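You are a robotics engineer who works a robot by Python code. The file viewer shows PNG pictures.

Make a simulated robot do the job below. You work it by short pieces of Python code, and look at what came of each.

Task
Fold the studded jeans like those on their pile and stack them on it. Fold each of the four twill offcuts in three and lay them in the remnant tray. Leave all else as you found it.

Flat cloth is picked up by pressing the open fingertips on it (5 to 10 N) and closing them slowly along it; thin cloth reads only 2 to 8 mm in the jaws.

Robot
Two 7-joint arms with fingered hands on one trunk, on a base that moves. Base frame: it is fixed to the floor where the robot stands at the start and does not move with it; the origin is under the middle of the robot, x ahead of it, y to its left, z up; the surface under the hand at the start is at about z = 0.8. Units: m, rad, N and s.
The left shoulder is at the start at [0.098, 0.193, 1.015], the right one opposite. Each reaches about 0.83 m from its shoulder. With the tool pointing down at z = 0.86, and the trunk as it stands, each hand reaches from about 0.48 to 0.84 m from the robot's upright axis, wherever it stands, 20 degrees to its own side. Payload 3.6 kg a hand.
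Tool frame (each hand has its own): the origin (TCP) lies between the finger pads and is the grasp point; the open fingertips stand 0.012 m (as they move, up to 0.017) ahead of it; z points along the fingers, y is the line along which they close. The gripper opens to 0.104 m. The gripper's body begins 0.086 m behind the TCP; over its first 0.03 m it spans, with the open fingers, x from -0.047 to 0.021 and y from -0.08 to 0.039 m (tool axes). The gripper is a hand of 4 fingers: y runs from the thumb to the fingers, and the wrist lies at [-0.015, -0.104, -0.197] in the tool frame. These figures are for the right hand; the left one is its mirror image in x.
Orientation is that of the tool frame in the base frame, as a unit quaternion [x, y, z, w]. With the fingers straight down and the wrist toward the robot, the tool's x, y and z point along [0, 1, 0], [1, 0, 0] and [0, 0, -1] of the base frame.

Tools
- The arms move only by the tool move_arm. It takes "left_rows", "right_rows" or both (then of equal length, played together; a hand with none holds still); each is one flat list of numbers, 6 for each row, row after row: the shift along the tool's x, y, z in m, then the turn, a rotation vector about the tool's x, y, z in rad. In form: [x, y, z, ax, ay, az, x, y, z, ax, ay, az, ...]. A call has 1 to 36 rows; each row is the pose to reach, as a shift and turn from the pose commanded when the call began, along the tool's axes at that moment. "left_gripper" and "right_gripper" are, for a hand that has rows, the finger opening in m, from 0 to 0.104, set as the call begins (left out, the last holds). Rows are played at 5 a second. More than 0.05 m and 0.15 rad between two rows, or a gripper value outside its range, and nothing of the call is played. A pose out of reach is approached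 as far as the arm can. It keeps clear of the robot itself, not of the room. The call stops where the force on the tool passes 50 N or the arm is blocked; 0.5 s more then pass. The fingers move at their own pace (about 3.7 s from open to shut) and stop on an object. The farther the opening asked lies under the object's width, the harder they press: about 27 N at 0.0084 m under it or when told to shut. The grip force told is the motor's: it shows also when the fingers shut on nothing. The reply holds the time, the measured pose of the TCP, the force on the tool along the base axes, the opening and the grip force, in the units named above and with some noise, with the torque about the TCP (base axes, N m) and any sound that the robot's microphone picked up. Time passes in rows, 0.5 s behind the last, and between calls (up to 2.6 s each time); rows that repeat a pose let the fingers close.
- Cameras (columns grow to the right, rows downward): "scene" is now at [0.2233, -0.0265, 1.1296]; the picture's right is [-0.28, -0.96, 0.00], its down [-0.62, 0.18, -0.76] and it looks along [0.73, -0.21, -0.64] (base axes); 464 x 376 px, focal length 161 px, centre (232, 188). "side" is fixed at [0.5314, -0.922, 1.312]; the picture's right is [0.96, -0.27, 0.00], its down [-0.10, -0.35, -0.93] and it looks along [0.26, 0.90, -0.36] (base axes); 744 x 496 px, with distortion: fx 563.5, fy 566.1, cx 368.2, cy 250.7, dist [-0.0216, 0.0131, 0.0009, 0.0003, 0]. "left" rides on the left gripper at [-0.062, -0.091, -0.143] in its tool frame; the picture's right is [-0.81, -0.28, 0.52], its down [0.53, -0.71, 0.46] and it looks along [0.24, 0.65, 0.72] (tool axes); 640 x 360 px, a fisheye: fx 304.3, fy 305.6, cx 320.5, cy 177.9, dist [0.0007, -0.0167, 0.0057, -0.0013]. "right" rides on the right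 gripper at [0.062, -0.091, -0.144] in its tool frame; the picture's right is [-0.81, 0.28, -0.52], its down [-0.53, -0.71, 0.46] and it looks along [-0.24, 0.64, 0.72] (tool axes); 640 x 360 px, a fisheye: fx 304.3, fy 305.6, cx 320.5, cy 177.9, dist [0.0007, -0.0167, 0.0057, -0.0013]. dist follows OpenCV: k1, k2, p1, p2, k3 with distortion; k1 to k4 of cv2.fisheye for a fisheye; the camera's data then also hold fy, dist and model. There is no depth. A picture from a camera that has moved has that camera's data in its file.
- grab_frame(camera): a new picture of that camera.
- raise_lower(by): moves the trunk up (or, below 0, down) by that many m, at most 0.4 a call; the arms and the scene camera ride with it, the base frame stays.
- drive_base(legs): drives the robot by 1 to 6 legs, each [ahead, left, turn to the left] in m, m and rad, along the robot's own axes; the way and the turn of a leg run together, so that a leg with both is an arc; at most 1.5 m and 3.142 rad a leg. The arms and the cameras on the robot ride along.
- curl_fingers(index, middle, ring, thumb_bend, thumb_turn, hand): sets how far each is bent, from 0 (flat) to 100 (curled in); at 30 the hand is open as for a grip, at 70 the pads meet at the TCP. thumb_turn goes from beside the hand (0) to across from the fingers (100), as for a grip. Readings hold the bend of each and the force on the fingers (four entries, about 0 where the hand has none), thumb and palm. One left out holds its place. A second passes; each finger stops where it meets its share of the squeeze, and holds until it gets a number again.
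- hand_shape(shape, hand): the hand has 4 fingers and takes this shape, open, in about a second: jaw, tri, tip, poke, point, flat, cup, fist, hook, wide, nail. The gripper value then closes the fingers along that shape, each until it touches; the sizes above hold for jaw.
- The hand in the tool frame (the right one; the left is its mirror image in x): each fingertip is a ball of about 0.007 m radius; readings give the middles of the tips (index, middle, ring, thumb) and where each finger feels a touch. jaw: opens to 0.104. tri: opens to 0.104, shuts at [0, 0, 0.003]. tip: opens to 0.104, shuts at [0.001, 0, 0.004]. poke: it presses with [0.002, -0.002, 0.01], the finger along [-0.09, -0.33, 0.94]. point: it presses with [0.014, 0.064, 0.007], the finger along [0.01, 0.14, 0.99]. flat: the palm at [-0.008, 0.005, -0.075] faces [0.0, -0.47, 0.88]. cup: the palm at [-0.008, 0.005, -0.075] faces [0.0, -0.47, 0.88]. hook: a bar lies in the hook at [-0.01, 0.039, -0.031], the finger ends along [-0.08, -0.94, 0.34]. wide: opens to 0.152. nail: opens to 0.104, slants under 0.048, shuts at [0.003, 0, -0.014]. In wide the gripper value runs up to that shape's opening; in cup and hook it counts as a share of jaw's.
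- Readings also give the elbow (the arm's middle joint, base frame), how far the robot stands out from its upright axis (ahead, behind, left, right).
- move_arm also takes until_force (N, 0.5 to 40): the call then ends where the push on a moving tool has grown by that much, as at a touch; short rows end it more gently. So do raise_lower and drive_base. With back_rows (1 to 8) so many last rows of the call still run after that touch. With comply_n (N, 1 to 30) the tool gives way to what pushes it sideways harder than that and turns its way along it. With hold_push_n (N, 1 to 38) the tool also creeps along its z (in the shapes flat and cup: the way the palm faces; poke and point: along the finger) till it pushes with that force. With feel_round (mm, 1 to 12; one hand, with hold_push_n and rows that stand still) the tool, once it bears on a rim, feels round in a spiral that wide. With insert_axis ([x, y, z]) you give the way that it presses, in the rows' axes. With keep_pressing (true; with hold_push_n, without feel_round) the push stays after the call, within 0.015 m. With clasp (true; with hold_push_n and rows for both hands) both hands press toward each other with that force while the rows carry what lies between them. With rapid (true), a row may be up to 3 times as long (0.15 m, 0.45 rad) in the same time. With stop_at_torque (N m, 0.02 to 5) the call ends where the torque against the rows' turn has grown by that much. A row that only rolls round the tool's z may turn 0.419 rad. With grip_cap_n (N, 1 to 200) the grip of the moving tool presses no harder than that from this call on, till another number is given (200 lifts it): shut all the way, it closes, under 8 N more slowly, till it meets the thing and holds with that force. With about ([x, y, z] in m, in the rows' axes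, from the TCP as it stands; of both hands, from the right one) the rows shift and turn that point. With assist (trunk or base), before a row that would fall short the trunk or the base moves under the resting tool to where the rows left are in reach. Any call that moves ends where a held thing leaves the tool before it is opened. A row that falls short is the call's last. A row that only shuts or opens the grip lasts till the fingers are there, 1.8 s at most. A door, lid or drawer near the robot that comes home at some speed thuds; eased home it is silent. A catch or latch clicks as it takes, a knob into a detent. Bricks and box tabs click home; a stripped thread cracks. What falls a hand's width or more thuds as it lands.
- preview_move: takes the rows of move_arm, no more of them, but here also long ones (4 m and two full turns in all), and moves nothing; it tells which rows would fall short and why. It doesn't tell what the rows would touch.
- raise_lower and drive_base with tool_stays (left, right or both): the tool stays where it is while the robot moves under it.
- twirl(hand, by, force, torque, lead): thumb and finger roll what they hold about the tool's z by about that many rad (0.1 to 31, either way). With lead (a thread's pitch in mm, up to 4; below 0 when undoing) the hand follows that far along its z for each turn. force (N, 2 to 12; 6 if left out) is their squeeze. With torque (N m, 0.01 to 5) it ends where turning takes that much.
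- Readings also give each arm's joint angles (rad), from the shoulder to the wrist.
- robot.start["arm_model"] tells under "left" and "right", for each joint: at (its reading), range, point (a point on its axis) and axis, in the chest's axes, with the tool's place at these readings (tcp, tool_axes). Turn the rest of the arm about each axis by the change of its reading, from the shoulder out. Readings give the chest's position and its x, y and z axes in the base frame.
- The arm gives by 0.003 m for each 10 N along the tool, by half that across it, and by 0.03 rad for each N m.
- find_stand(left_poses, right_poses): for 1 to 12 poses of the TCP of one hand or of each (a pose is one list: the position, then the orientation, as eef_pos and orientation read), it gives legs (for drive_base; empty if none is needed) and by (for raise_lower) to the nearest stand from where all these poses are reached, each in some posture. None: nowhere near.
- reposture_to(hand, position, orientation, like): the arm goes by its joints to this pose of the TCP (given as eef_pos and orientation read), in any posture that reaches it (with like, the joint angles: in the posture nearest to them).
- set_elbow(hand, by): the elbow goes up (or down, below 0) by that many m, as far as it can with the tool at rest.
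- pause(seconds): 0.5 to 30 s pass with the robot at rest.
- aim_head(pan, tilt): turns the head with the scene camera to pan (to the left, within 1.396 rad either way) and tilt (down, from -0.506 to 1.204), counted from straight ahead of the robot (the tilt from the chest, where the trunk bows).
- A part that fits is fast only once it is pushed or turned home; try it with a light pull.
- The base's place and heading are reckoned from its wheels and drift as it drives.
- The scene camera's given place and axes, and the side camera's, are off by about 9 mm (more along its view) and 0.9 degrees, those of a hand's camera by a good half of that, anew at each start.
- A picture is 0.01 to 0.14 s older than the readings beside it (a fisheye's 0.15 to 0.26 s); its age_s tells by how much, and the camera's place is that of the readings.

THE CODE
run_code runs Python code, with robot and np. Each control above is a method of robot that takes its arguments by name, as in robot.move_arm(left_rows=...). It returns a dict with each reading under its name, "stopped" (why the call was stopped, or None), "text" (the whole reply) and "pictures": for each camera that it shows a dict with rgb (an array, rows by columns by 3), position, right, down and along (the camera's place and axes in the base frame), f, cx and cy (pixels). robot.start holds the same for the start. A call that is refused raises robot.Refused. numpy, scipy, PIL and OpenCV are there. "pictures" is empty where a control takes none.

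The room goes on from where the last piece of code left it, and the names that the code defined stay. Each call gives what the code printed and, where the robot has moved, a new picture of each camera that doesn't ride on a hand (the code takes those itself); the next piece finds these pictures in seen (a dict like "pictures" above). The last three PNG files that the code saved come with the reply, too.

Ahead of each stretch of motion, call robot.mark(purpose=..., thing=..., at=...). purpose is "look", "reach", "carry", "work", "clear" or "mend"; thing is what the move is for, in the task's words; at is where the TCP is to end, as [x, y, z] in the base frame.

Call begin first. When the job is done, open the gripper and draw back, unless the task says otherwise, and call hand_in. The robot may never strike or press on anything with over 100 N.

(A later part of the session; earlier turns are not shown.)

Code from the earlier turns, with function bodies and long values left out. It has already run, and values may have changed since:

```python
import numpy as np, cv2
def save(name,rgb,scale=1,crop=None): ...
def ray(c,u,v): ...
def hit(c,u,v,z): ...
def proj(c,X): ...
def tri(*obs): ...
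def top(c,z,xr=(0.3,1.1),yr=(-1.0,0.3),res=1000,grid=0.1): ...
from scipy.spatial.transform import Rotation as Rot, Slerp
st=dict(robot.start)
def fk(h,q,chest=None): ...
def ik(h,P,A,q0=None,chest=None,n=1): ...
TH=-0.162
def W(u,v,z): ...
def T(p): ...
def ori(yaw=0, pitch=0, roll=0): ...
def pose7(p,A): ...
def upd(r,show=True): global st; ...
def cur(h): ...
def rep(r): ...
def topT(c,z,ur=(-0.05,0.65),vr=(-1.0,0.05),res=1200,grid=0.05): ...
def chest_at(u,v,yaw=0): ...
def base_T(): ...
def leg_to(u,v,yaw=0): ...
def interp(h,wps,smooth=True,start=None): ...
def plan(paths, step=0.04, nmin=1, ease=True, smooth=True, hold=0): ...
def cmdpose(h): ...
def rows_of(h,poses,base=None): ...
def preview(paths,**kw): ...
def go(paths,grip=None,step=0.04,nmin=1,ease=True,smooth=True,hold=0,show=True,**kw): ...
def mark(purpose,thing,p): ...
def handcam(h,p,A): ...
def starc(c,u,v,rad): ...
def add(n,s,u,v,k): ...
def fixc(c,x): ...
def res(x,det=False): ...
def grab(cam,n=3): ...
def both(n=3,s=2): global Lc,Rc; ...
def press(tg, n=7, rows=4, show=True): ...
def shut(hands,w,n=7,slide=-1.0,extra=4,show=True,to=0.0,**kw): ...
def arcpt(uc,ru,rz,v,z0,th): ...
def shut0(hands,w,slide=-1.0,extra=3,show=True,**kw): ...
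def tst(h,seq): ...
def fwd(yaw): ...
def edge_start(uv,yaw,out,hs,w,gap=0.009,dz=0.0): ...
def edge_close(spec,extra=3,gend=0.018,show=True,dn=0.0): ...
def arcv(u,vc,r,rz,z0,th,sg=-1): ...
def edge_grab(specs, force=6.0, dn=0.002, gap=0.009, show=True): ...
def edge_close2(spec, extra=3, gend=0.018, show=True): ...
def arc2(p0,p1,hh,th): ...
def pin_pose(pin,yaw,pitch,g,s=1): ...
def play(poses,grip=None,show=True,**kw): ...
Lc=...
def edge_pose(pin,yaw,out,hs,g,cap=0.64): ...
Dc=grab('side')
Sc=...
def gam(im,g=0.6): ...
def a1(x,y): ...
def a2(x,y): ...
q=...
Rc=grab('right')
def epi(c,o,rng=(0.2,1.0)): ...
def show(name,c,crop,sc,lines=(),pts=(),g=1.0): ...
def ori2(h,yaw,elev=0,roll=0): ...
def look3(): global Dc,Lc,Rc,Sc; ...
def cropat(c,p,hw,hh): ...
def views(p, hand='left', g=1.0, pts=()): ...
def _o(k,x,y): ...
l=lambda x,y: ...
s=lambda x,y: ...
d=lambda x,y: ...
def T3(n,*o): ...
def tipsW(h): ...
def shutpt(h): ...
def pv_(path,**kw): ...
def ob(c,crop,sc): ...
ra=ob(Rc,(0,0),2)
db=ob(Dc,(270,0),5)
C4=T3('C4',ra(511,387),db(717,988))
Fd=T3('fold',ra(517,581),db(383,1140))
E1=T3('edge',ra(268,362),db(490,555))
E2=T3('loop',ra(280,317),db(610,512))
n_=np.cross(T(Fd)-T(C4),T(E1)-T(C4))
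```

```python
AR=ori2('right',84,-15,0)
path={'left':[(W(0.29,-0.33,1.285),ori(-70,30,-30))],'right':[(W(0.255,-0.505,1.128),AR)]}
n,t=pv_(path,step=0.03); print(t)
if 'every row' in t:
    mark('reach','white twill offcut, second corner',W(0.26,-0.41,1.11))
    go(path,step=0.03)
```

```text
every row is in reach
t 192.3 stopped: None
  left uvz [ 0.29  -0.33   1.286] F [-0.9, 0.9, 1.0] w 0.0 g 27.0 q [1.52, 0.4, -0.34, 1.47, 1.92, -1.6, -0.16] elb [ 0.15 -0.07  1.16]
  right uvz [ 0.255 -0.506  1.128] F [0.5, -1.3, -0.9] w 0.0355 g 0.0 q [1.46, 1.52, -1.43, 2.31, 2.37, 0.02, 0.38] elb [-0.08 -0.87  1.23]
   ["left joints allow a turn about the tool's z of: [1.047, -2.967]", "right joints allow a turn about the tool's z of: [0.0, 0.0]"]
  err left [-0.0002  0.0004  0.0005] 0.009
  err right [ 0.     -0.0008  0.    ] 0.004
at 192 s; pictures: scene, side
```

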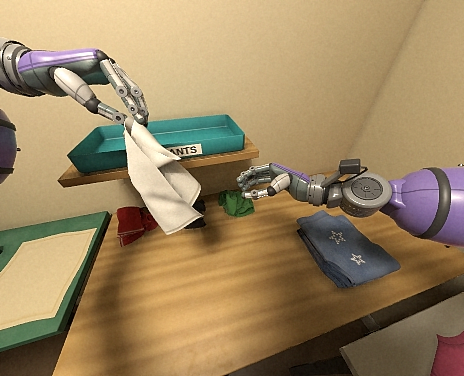

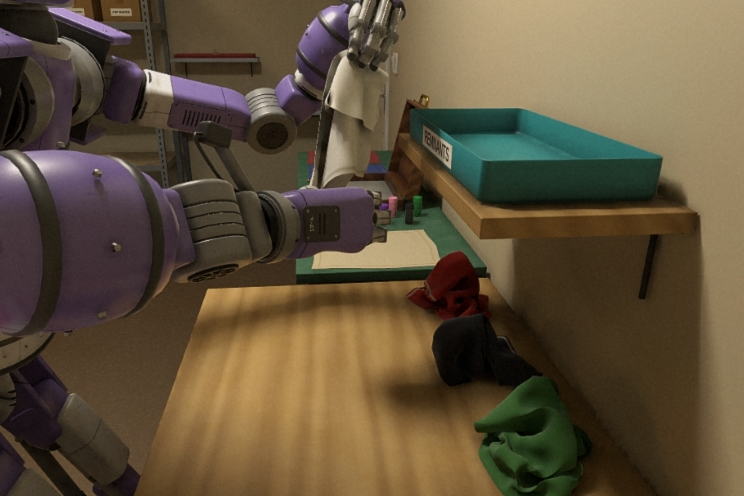

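```python
look3(); views(W(0.26,-0.43,1.11),hand='right')
```

```text
at 193 s; pictures: a.png, b.png, c.png
```

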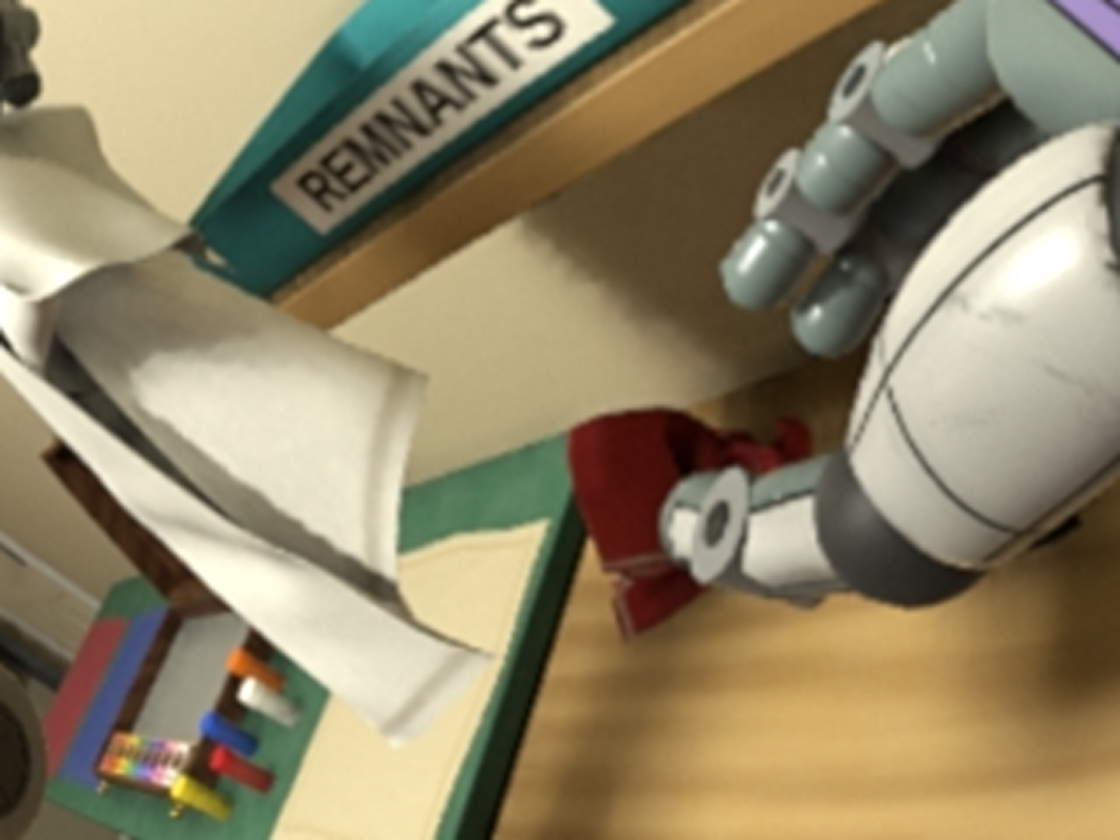

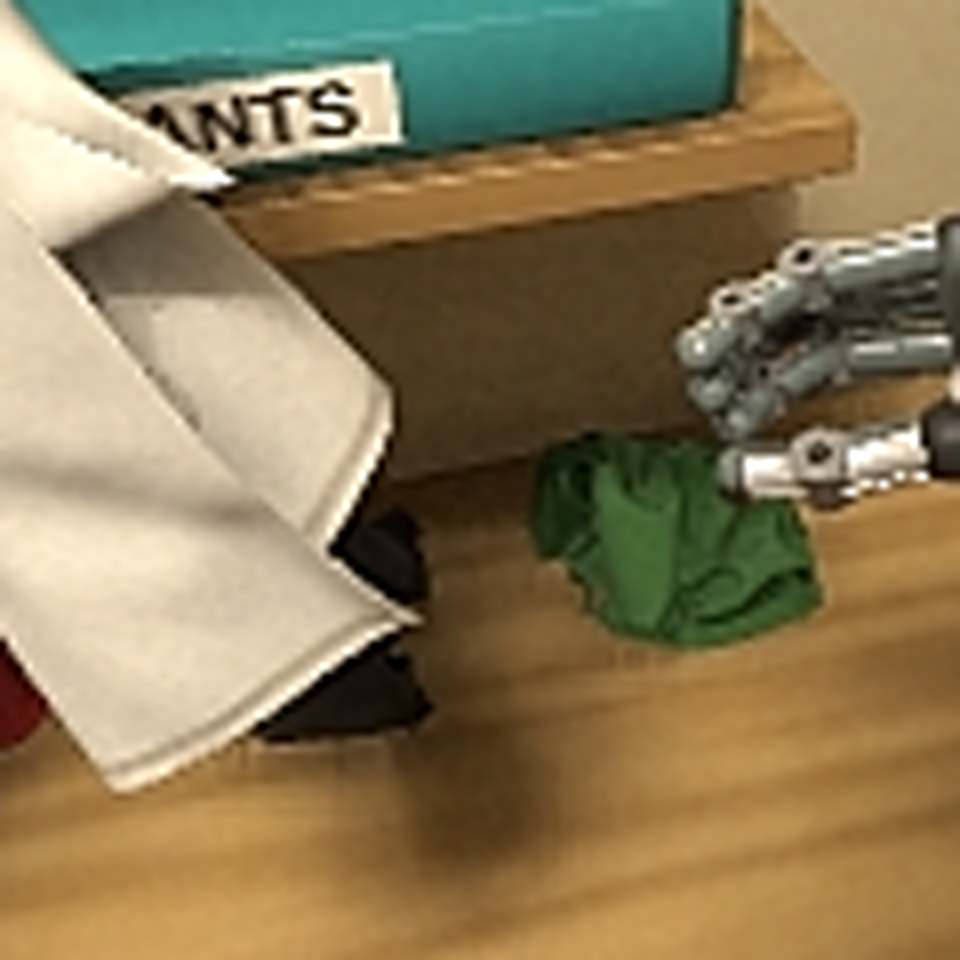

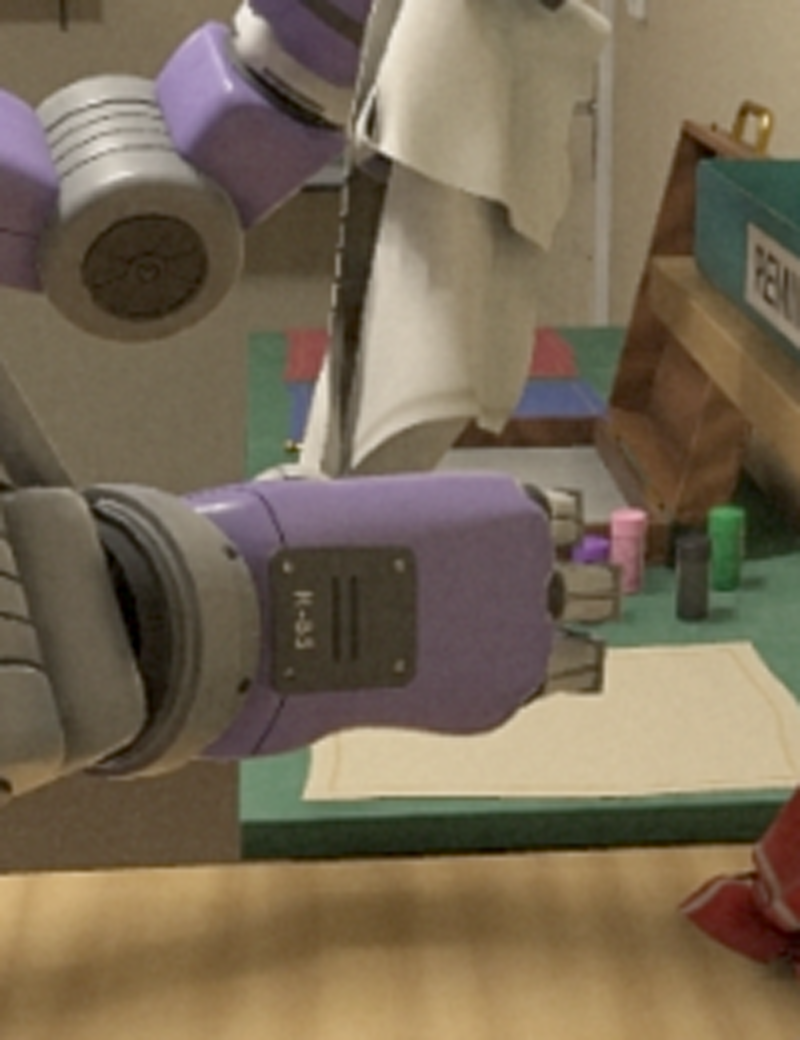

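```python
C4=T3('C4',l(492,657),s(418,620)); Fd=T3('fold',l(395,745),s(120,795)); E1=T3('edge',l(48,368),s(50,250)); B1=T3('back',l(428,378),s(392,398))
for nm,o,c in(('e_short',l(400,610),None),):
    pass
views(W(0.26,-0.43,1.11),hand='right',pts=[C4,Fd,E1,B1])
```

```text
C4 [ 0.229 -0.405  1.099] [0.0017, 0.0017]
fold [ 0.219 -0.32   1.069] [0.0022, 0.0022]
edge [ 0.248 -0.343  1.216] [0.0014, 0.0014]
back [ 0.277 -0.41   1.142] [0.005, 0.005]
at 193 s; pictures: a.png, b.png, c.png
```

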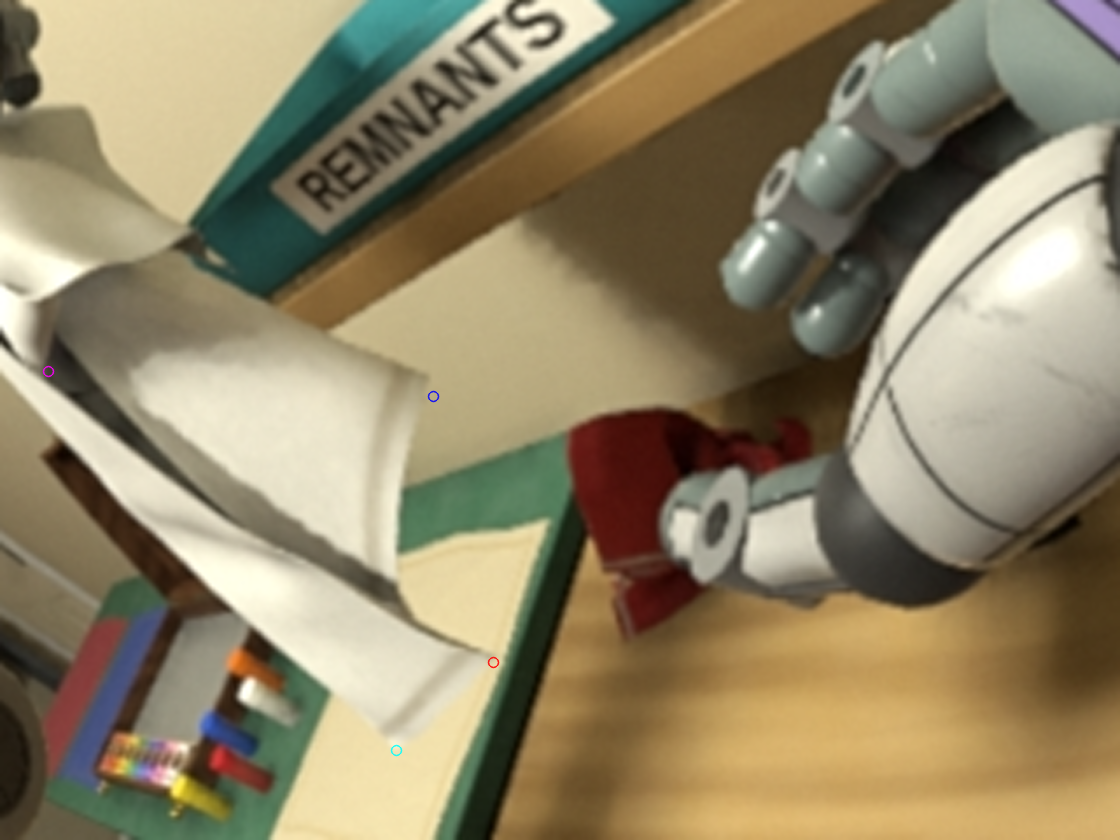

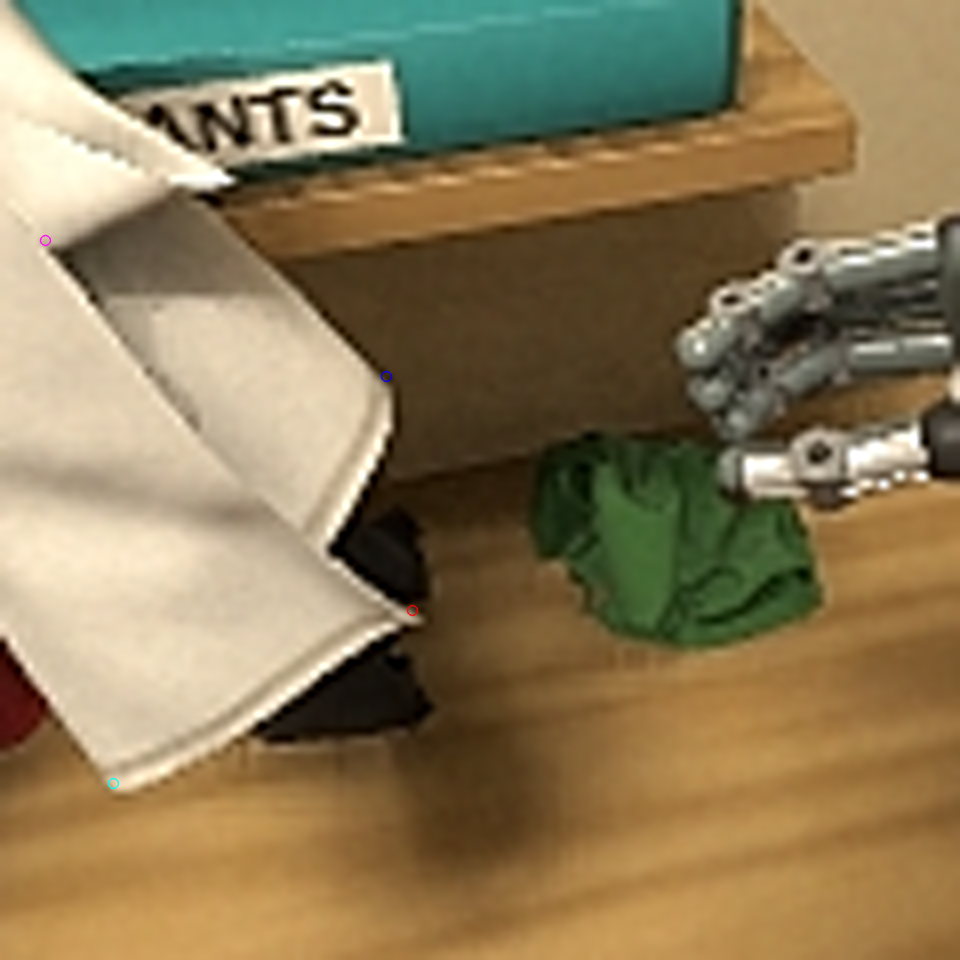

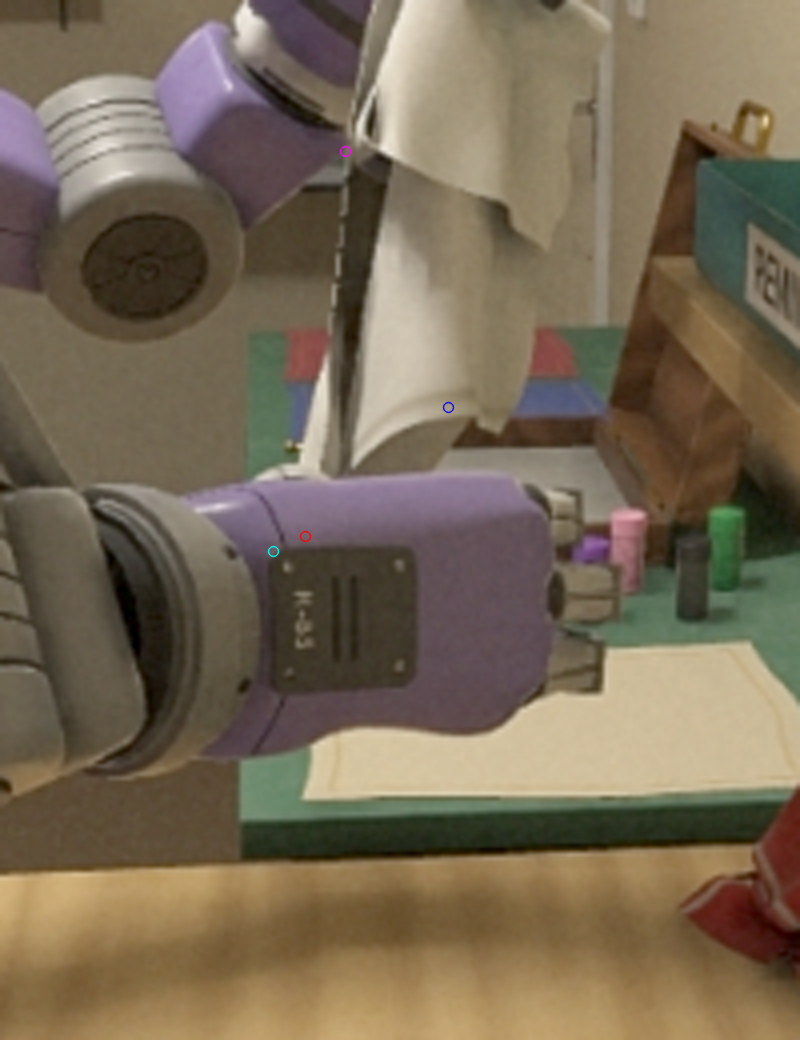

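```python
AR=ori2('right',88,-15,-8)
tg=W(0.2235,-0.3855,1.109)
path={'right':[(W(0.224,-0.44,1.121),AR),(tg,AR)]}
n,t=pv_(path,step=0.02); print(t)
if 'every row' in t:
    mark('reach','white twill offcut, second corner',tg)
    go(path,grip={'right':0.027},step=0.02,hold=1)
    look3(); p,A=cur('right')
    views(W(0.24,-0.39,1.11),hand='right',pts=[shutpt('right'),p+A@np.array([0.006,0,.004]),p+A@np.array([-0.011,0,.004])])
```

```text
every row is in reach
t 195.2 stopped: None
  left uvz [ 0.29  -0.329  1.286] F [-0.7, 1.1, 1.3] w 0.0 g 27.2 q [1.53, 0.4, -0.34, 1.48, 1.92, -1.6, -0.15] elb [ 0.15 -0.06  1.16]
  right uvz [ 0.224 -0.386  1.109] F [0.5, -1.2, -1.1] w 0.0262 g 0.0 q [2.19, 1.09, -2.26, 2.48, 2.79, 0.51, 0.18] elb [ 0.04 -0.83  1.27]
   ["right joints allow a turn about the tool's z of: [0.175, -6.109]"]
  err right [ 0.0001 -0.0002  0.0003] 0.006
at 195 s; pictures: scene, side, a.png, b.png, c.png
```

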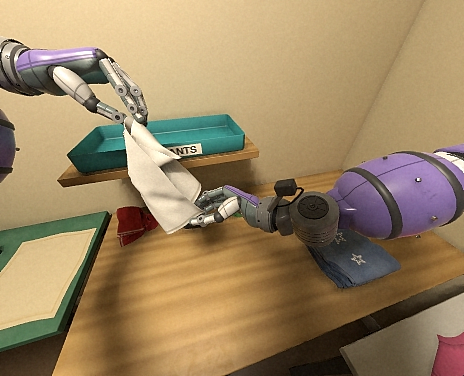

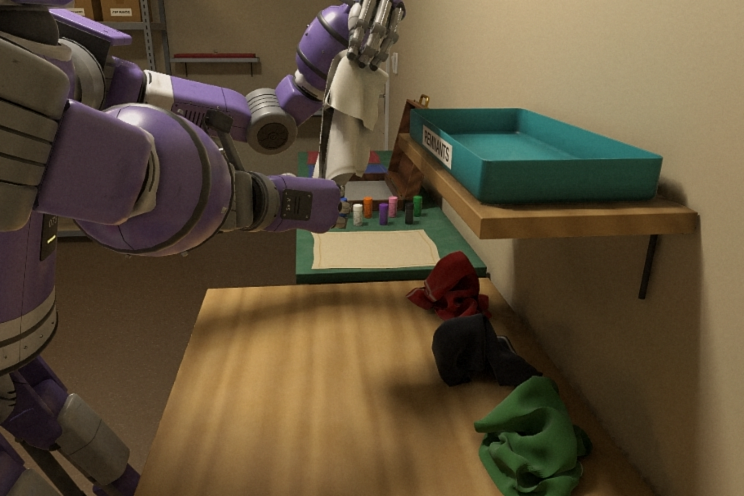

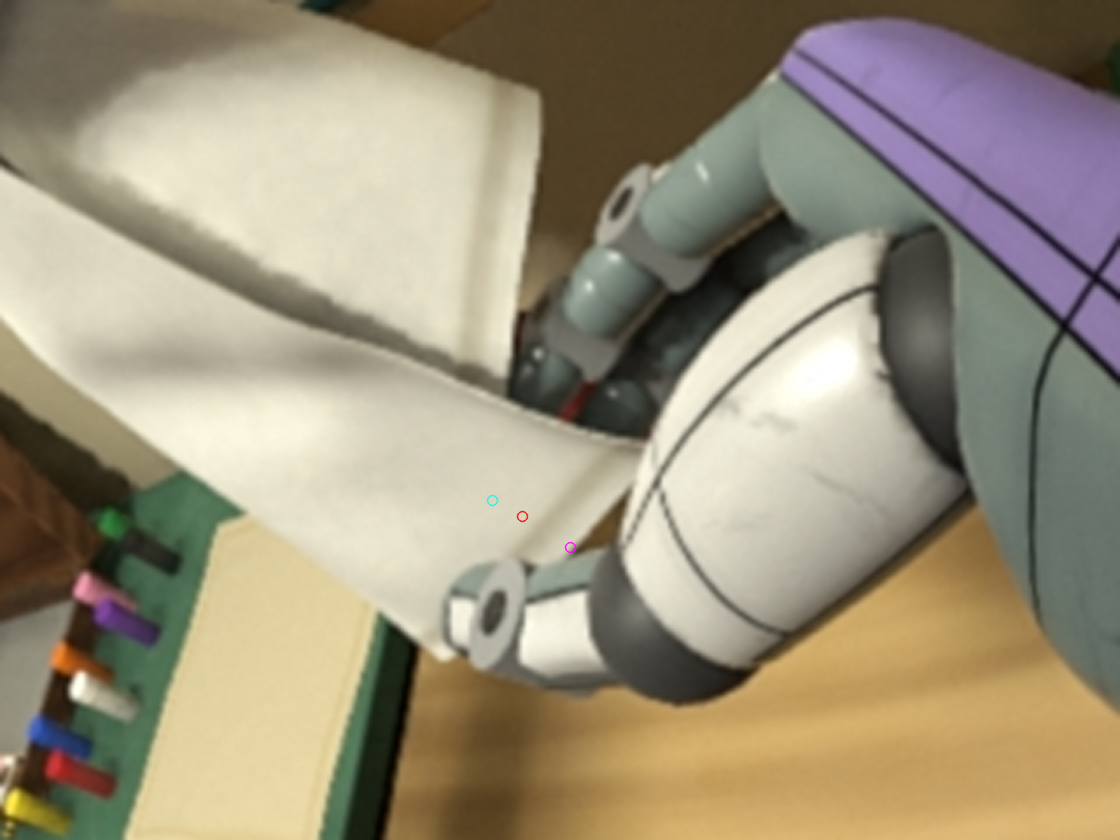

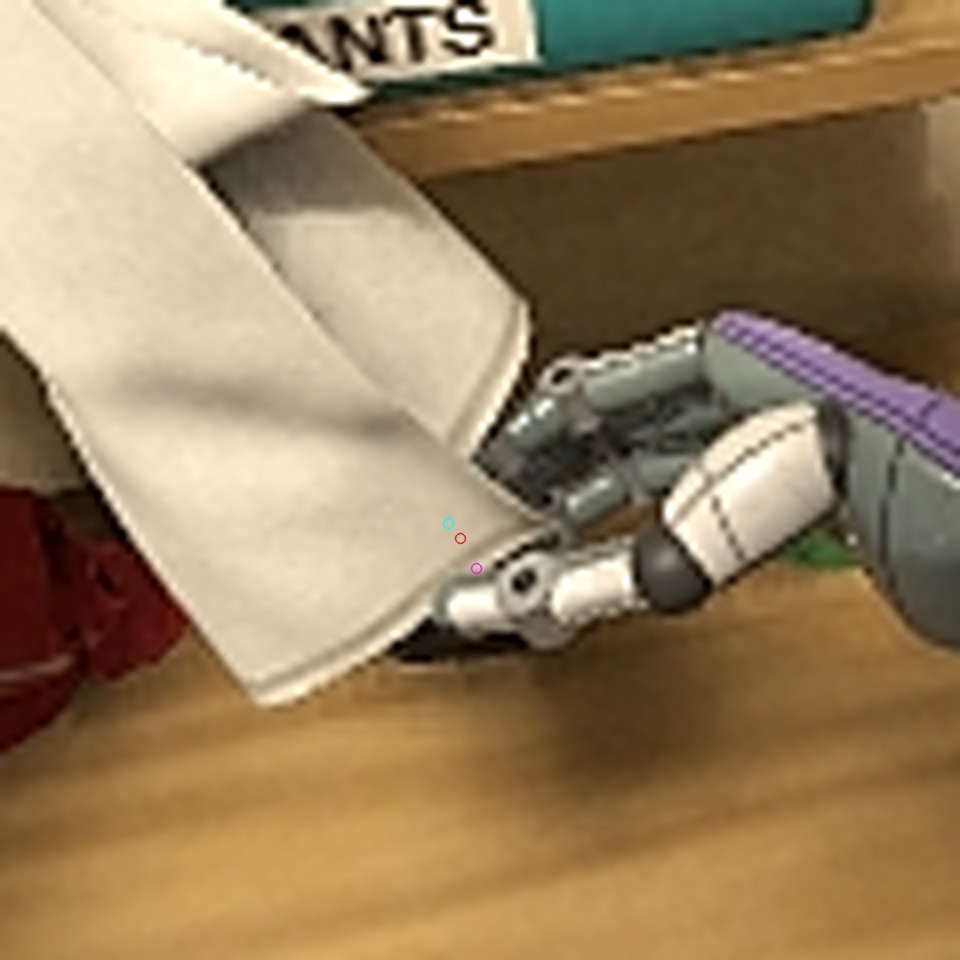

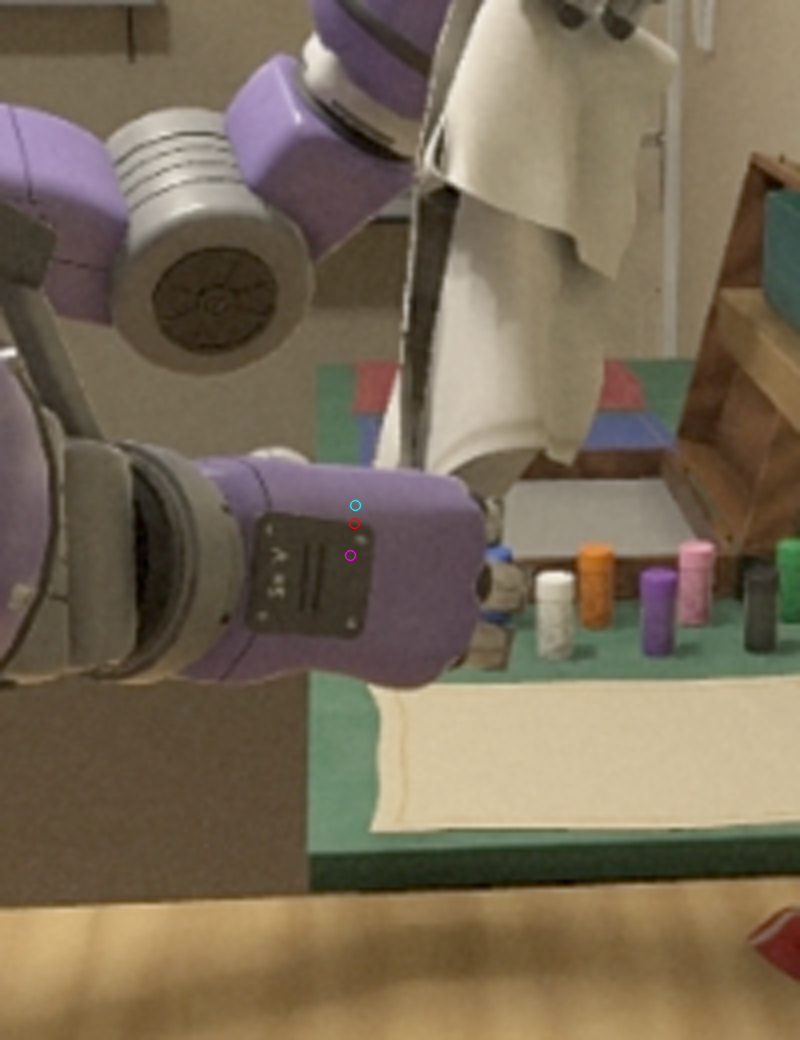

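```python
upd(robot.move_arm(right_rows=[0.]*18,right_gripper=0.0))
print(st['right_fingertips'])
print(np.linalg.norm(cur('left')[0]-cur('right')[0]))
for pit,u in[(30,0.30),(20,0.29),(35,0.32)]:
    path={'left':[(W(u,-0.245,1.28),ori(-10,pit,-10))],'right':[(W(u,-0.435,1.28),ori(10,pit,10))]}
    print(pit,u,pv_(path,step=0.03))
look3(); views(W(0.24,-0.39,1.11),hand='right')
```

```text
t 197.1 stopped: None
  left uvz [ 0.29  -0.329  1.286] F [-0.7, 1.1, 1.2] w 0.0 g 27.0 q [1.53, 0.4, -0.34, 1.48, 1.92, -1.6, -0.15] elb [ 0.15 -0.06  1.16]
  right uvz [ 0.224 -0.386  1.109] F [0.6, -1.2, -0.8] w 0.0 g 26.7 q [2.19, 1.09, -2.26, 2.48, 2.79, 0.51, 0.18] elb [ 0.04 -0.83  1.27]
   ['left_mean force: [-0.78, 1.13, 1.25]', 'right_mean force: [0.54, -1.17, -1.05]', "right joints allow a turn about the tool's z of: [0.175, -6.109]"]
[[0.004, 0.0003, 0.0035], [-0.0096, -0.0008, 0.0043], [-0.0276, 0.0006, 0.0002], [-0.0004, -0.0088, 0.0037]]
0.19665955354368128
30 0.3 (14, 'right hand would fall short: row 3, 4, 5, 6, 7, 8, 9, 10, 11, 12, 13, 14 (row 3: joint 3, 4, 5 at its end (1 is at the shoulder); short by 0.005 m and 0.035 rad; another posture of the arm reaches the last pose; with assist the robot looks for a place from which the rows are in reach)')
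20 0.29 (14, 'right hand would fall short: row 3, 4, 5, 6, 7, 8, 9, 10, 11, 12, 13, 14 (row 3: joint 3, 4, 5 at its end (1 is at the shoulder); short by 0.007 m and 0.052 rad; another posture of the arm reaches the last pose; with assist the robot looks for a place from which the rows are in reach)')
35 0.32 (15, 'right hand would fall short: row 4, 5, 6, 7, 8, 9, 10, 11, 12, 13, 14, 15 (row 4: joint 3, 4, 5 at its end (1 is at the shoulder); short by 0.014 m and 0.087 rad; another posture of the arm reaches the last pose; with assist the robot looks for a place from which the rows are in reach)')
at 198 s; pictures: scene, side, a.png, b.png, c.png
```

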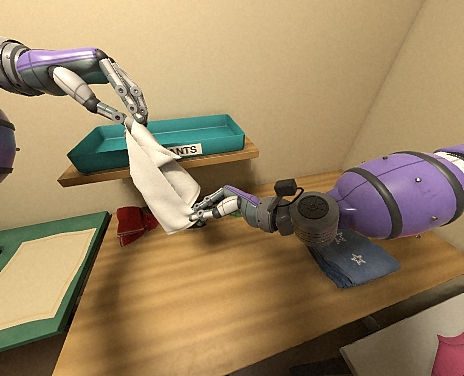

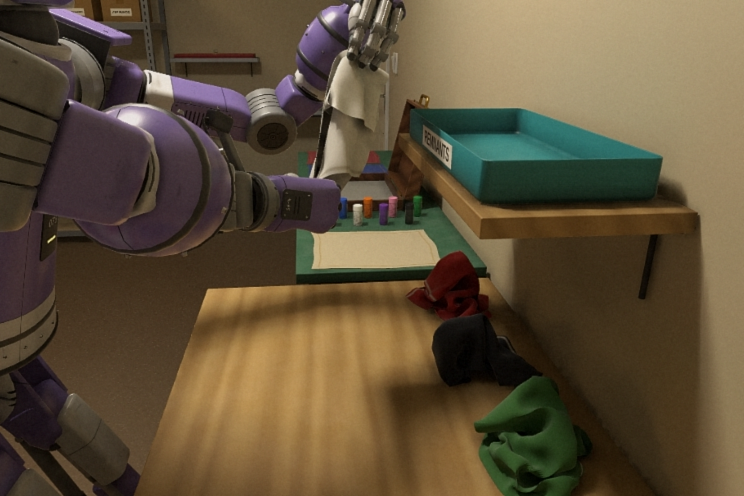

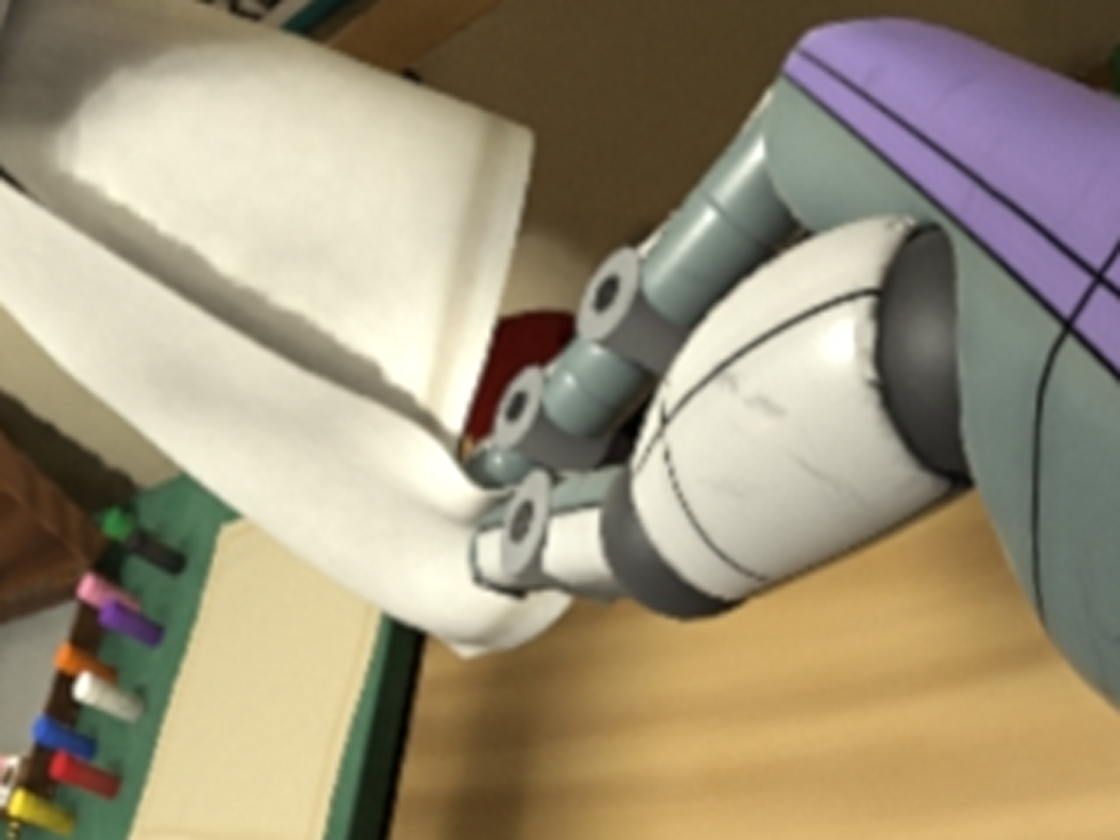

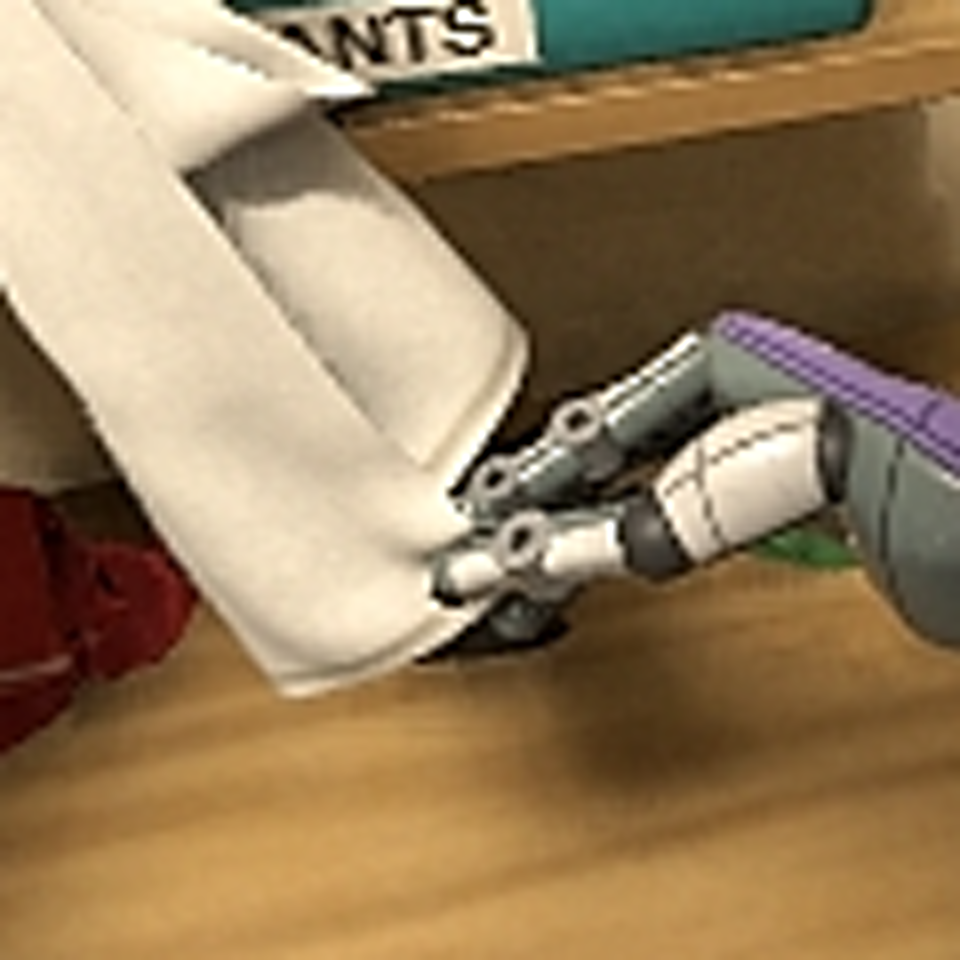

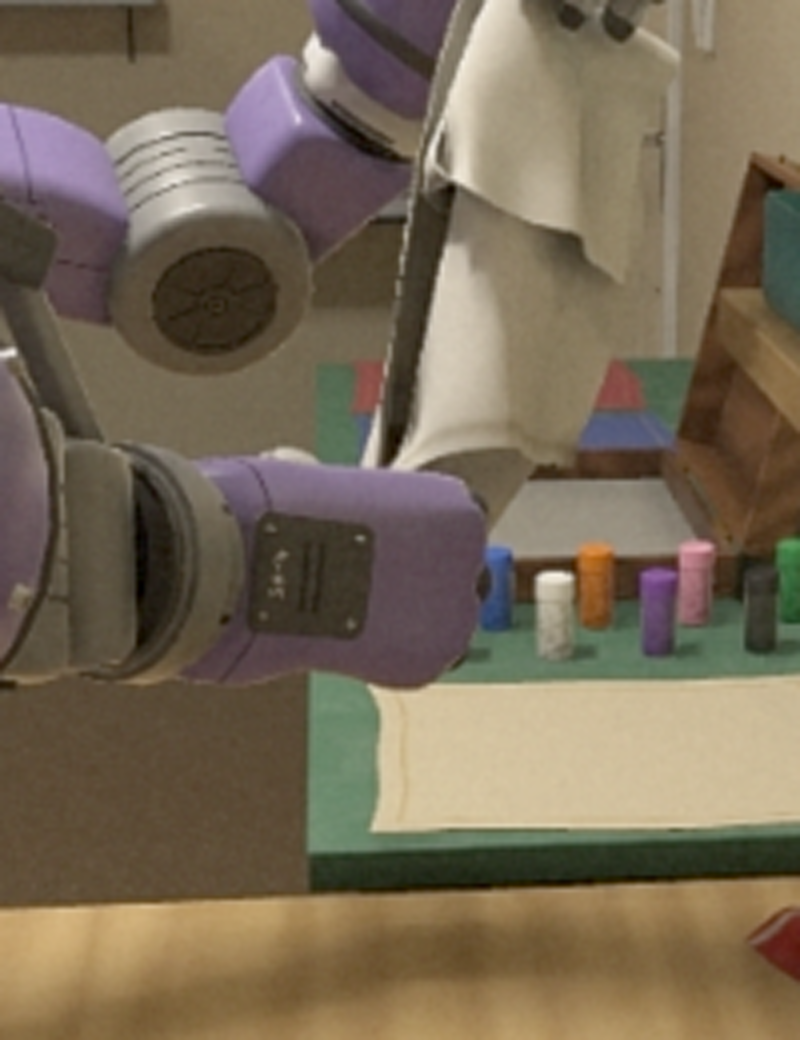

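```python
def sl(A,B,t): return Slerp([0,1],Rot.from_matrix([A,B]))(t).as_matrix()
AL0=cur('left')[1]; AR0=cur('right')[1]
opts={}
for nm,(u,pit,yw,rl,mid,Amid) in {
 'a':(0.31,30,10,10,(0.29,-0.42,1.15),ori2('right',85,-20,-8)),
 'b':(0.31,30,10,10,(0.29,-0.43,1.16),ori2('right',88,-35,0)),
 'c':(0.31,30,20,20,(0.28,-0.44,1.17),ori2('right',90,-25,15)),
 'd':(0.31,25,20,20,(0.29,-0.42,1.15),ori2('right',80,-5,10)),
 }.items():
    ALe=ori(-yw,pit,-rl); ARe=ori(yw,pit,rl)
    path={'left':[(W(0.30,-0.30,1.285),sl(AL0,ALe,0.3)),(W(u,-0.245,1.28),ALe)],'right':[(W(*mid),Amid),(W(u,-0.44,1.28),ARe)]}
    opts[nm]=path; print(nm,pv_(path,step=0.03))
```

```text
a (18, 'right hand would fall short: row 6, 7, 8, 9, 10, 11, 12, 13, 14, 15, 16, 17, 18 (row 6: joint 3, 5 at its end (1 is at the shoulder); short by 0.01 m and 0.087 rad; another posture of the arm reaches the last pose; with assist the robot looks for a place from which the rows are in reach)')
b (15, 'right hand would fall short: row 4, 5, 6, 7, 8, 9, 10, 11, 12, 13, 14, 15 (row 4: joint 3, 5 at its end (1 is at the shoulder); short by 0.021 m and 0.105 rad; another posture of the arm reaches the last pose; with assist the robot looks for a place from which the rows are in reach)')
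c (14, 'right hand would fall short: row 10, 11, 12, 13, 14 (row 10: joint 3, 5 at its end (1 is at the shoulder); short by 0.014 m and 0.105 rad; another posture of the arm reaches the last pose; with assist the robot looks for a place from which the rows are in reach)')
d (17, 'right hand would fall short: row 12, 13, 14, 15, 16, 17 (row 12: joint 3, 5 at its end (1 is at the shoulder); short by 0.007 m and 0.052 rad; another posture of the arm reaches the last pose; with assist the robot looks for a place from which the rows are in reach)')
at 198 s; pictures: scene, side
```

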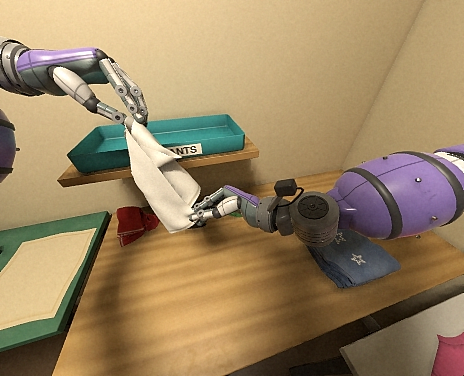

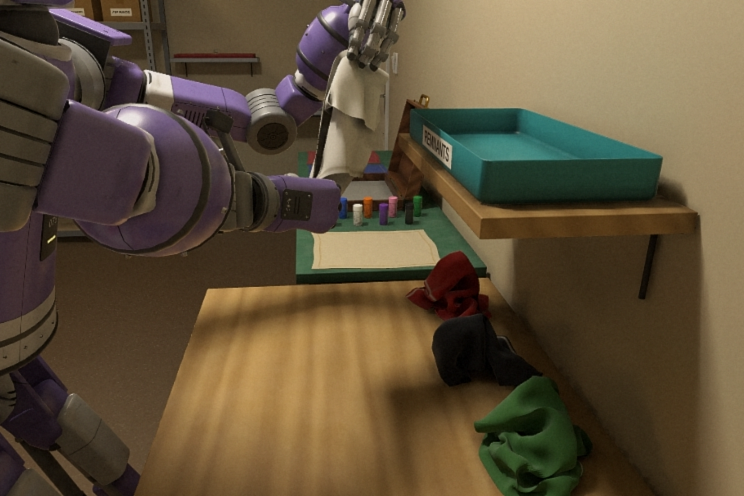

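```python
q0=np.array(st['right_joint angles']); print(q0)
def jpath(h,P,A,qg,n=8):
    q0=np.array(st[h+'_joint angles']); q1,e=ik(h,P,A,q0=qg)
    p0,a0,_=fk(h,q0); c0=cur(h)[0]-p0
    out=[]
    for t in np.arange(1,n+1)/n:
        p,a,_=fk(h,q0+(q1-q0)*t); out.append((p+c0*(1-t),a))
    out[-1]=(P,A); return out,q1,e
ARe=ori(15,30,15); PR=W(0.31,-0.44,1.28)
jp,q1,e=jpath('right',PR,ARe,[1.5,0.52,-0.55,2.3,0.9,-1.69,1.0])
print(q1.round(2),e)
for p,a in jp: print(T(p).round(3), (Rot.from_euler('z',-TH).as_matrix()@a[:,2]).round(2),(Rot.from_euler('z',-TH).as_matrix()@a[:,1]).round(2))
print(pv_({'right':jp},step=0.03))
# the swivel manifold at the present pose
P,A=cur('right')
for q3 in [-2.0,-1.6,-1.2,-0.8,-0.4,0]:
    qg=q0.copy() if q3==-2.0 else q; qg[2]=q3
    q,e=ik('right',P,A,q0=qg); print(q.round(2),round(e,4),fk('right',q)[2][3].round(2))
```

```text
[ 2.187  1.091 -2.258  2.475  2.793  0.511  0.183]
[ 1.5   0.61 -0.46  2.26  0.89 -1.58  0.86] 1.866220563683549e-06
[ 0.173 -0.331  1.158] [-0.26  0.93 -0.24] [0.96 0.28 0.05]
[ 0.122 -0.305  1.182] [-0.47  0.81 -0.35] [0.8  0.56 0.2 ]
[ 0.094 -0.298  1.185] [-0.53  0.66 -0.53] [0.62 0.73 0.29]
[ 0.1   -0.3    1.182] [-0.43  0.55 -0.71] [0.49 0.81 0.33]
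[ 0.137 -0.308  1.188] [-0.23  0.49 -0.84] [0.47 0.82 0.34]
[ 0.195 -0.328  1.211] [ 0.01  0.45 -0.89] [0.55 0.74 0.38]
[ 0.258 -0.37   1.247] [ 0.24  0.42 -0.88] [0.7  0.55 0.45]
[ 0.31 -0.44  1.28] [ 0.4   0.38 -0.84] [0.84 0.22 0.5 ]
(29, 'every row is in reach')
[ 2.12  1.11 -2.19  2.47  2.85  0.5   0.11] 0.0 [ 0.4  -0.6   1.26]
[ 2.11  1.12 -2.17  2.47  2.86  0.5   0.09] 0.0 [ 0.4  -0.6   1.26]
[ 2.11  1.12 -2.17  2.47  2.86  0.5   0.09] 0.0 [ 0.4  -0.6   1.26]
[ 2.11  1.12 -2.17  2.47  2.86  0.5   0.09] 0.0 [ 0.4  -0.6   1.26]
[ 0.58  0.8  -0.42  2.47  0.8  -0.81  1.7 ] 0.0001 [ 0.33 -0.53  1.03]
[ 0.54  0.72 -0.34  2.47  0.83 -0.89  1.6 ] 0.0 [ 0.33 -0.51  1.01]
at 198 s; pictures: scene, side
```

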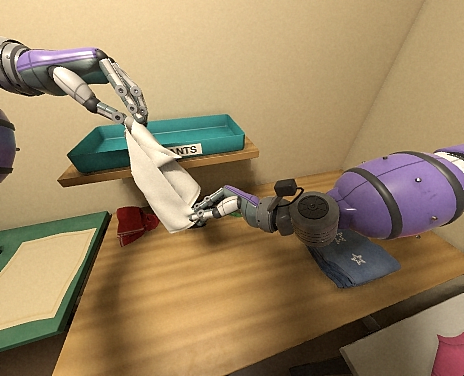

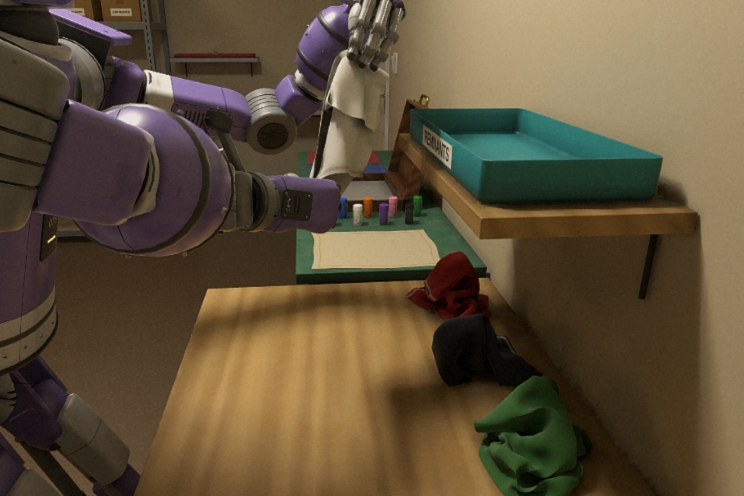

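```python
ALe=ori(-15,30,-15)
for nm,mid,Amid in [('a',(0.24,-0.42,1.18),jp[3][1]),('b',(0.25,-0.42,1.18),jp[4][1]),('c',(0.25,-0.42,1.18),ori(60,35,25)),('d',(0.25,-0.42,1.18),ori(50,30,35)),('e',(0.25,-0.42,1.17),ori(70,45,30))]:
    path={'left':[(W(0.295,-0.29,1.285),sl(AL0,ALe,0.5)),(W(0.31,-0.25,1.28),ALe)],'right':[(W(*mid),Amid),(W(0.31,-0.44,1.28),ARe)]}
    opts[nm]=path; print(nm,pv_(path,step=0.03))
```

```text
a (26, 'every row is in reach')
b (26, 'every row is in reach')
c (26, 'every row is in reach')
d (23, 'every row is in reach')
e (30, 'every row is in reach')
at 198 s; pictures: scene, side
```

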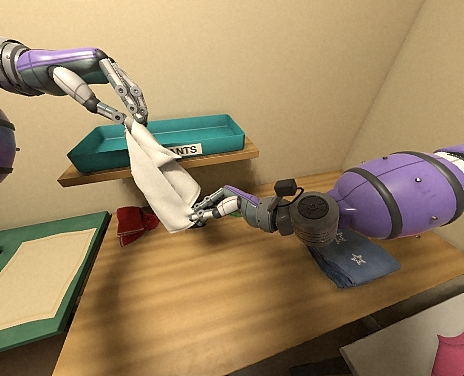

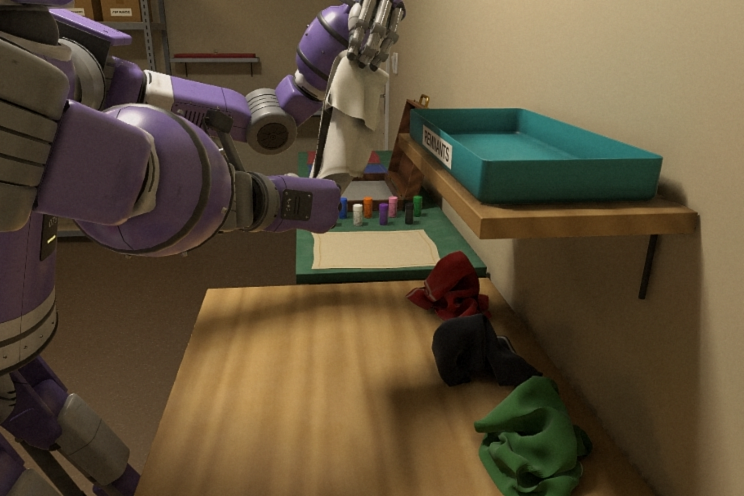

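```python
path=opts['d']; pl=plan(path,step=0.03); print(np.round([np.linalg.norm(a[0]-b[0]) for a,b in zip(pl['left'],pl['right'])],3))
mark('work','white twill offcut, spread',path['right'][-1][0])
go(path,step=0.03)
```

```text
[0.196 0.195 0.193 0.191 0.189 0.187 0.184 0.182 0.18  0.178 0.176 0.174
 0.173 0.173 0.172 0.172 0.172 0.172 0.174 0.177 0.181 0.187 0.19 ]
t 203.5 stopped: None
  left uvz [ 0.31  -0.25   1.279] F [-1.2, 1.9, 0.2] w 0.0 g 26.9 q [1.44, 0.78, -0.38, 2.25, 1.04, -1.46, 0.79] elb [0.09 0.04 1.17]
  right uvz [ 0.31  -0.441  1.28 ] F [-0.1, -0.2, 0.0] w 0.0 g 27.1 q [2.44, 1.03, -1.63, 2.26, 1.06, -0.91, 1.32] elb [ 0.04 -0.81  1.34]
   ["left joints allow a turn about the tool's z of: [3.665, -2.094]", "right joints allow a turn about the tool's z of: [2.094, -0.524]"]
  err left [ 0.0005 -0.0004 -0.0006] 0.003
  err right [-0.0002 -0.0009 -0.0002] 0.006
at 204 s; pictures: scene, side
```

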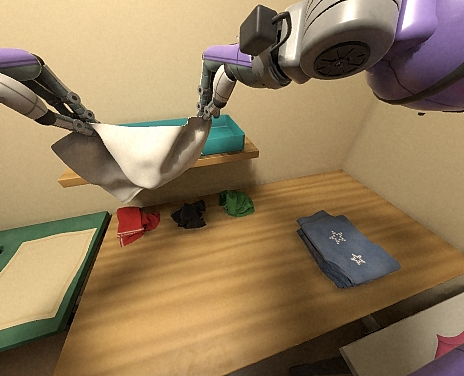

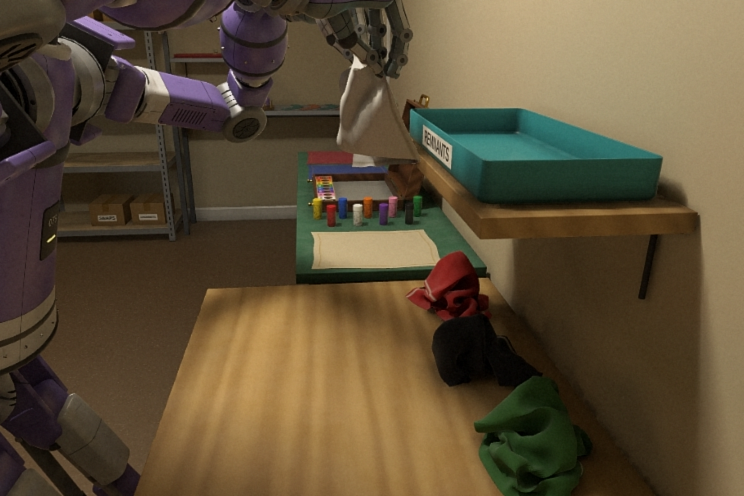

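```python
look3()
save('a.png',gam(Rc['rgb'],0.9),2); save('b.png',gam(Lc['rgb'],0.9),2)
show('c.png',Sc,(70,60,300,260),5)
print(st['left_fingertips'],st['right_fingertips'])
```

```text
[[-0.0059, 0.0028, 0.0044], [0.0113, 0.0023, 0.0048], [0.0278, -0.0004, 0.0003], [-0.0003, -0.0102, 0.0042]] [[0.0071, -0.0004, 0.0031], [-0.0109, 0.0017, 0.0047], [-0.0283, -0.0007, -0.0003], [-0.0019, -0.0046, 0.0034]]
at 206 s; pictures: a.png, b.png, c.png
```

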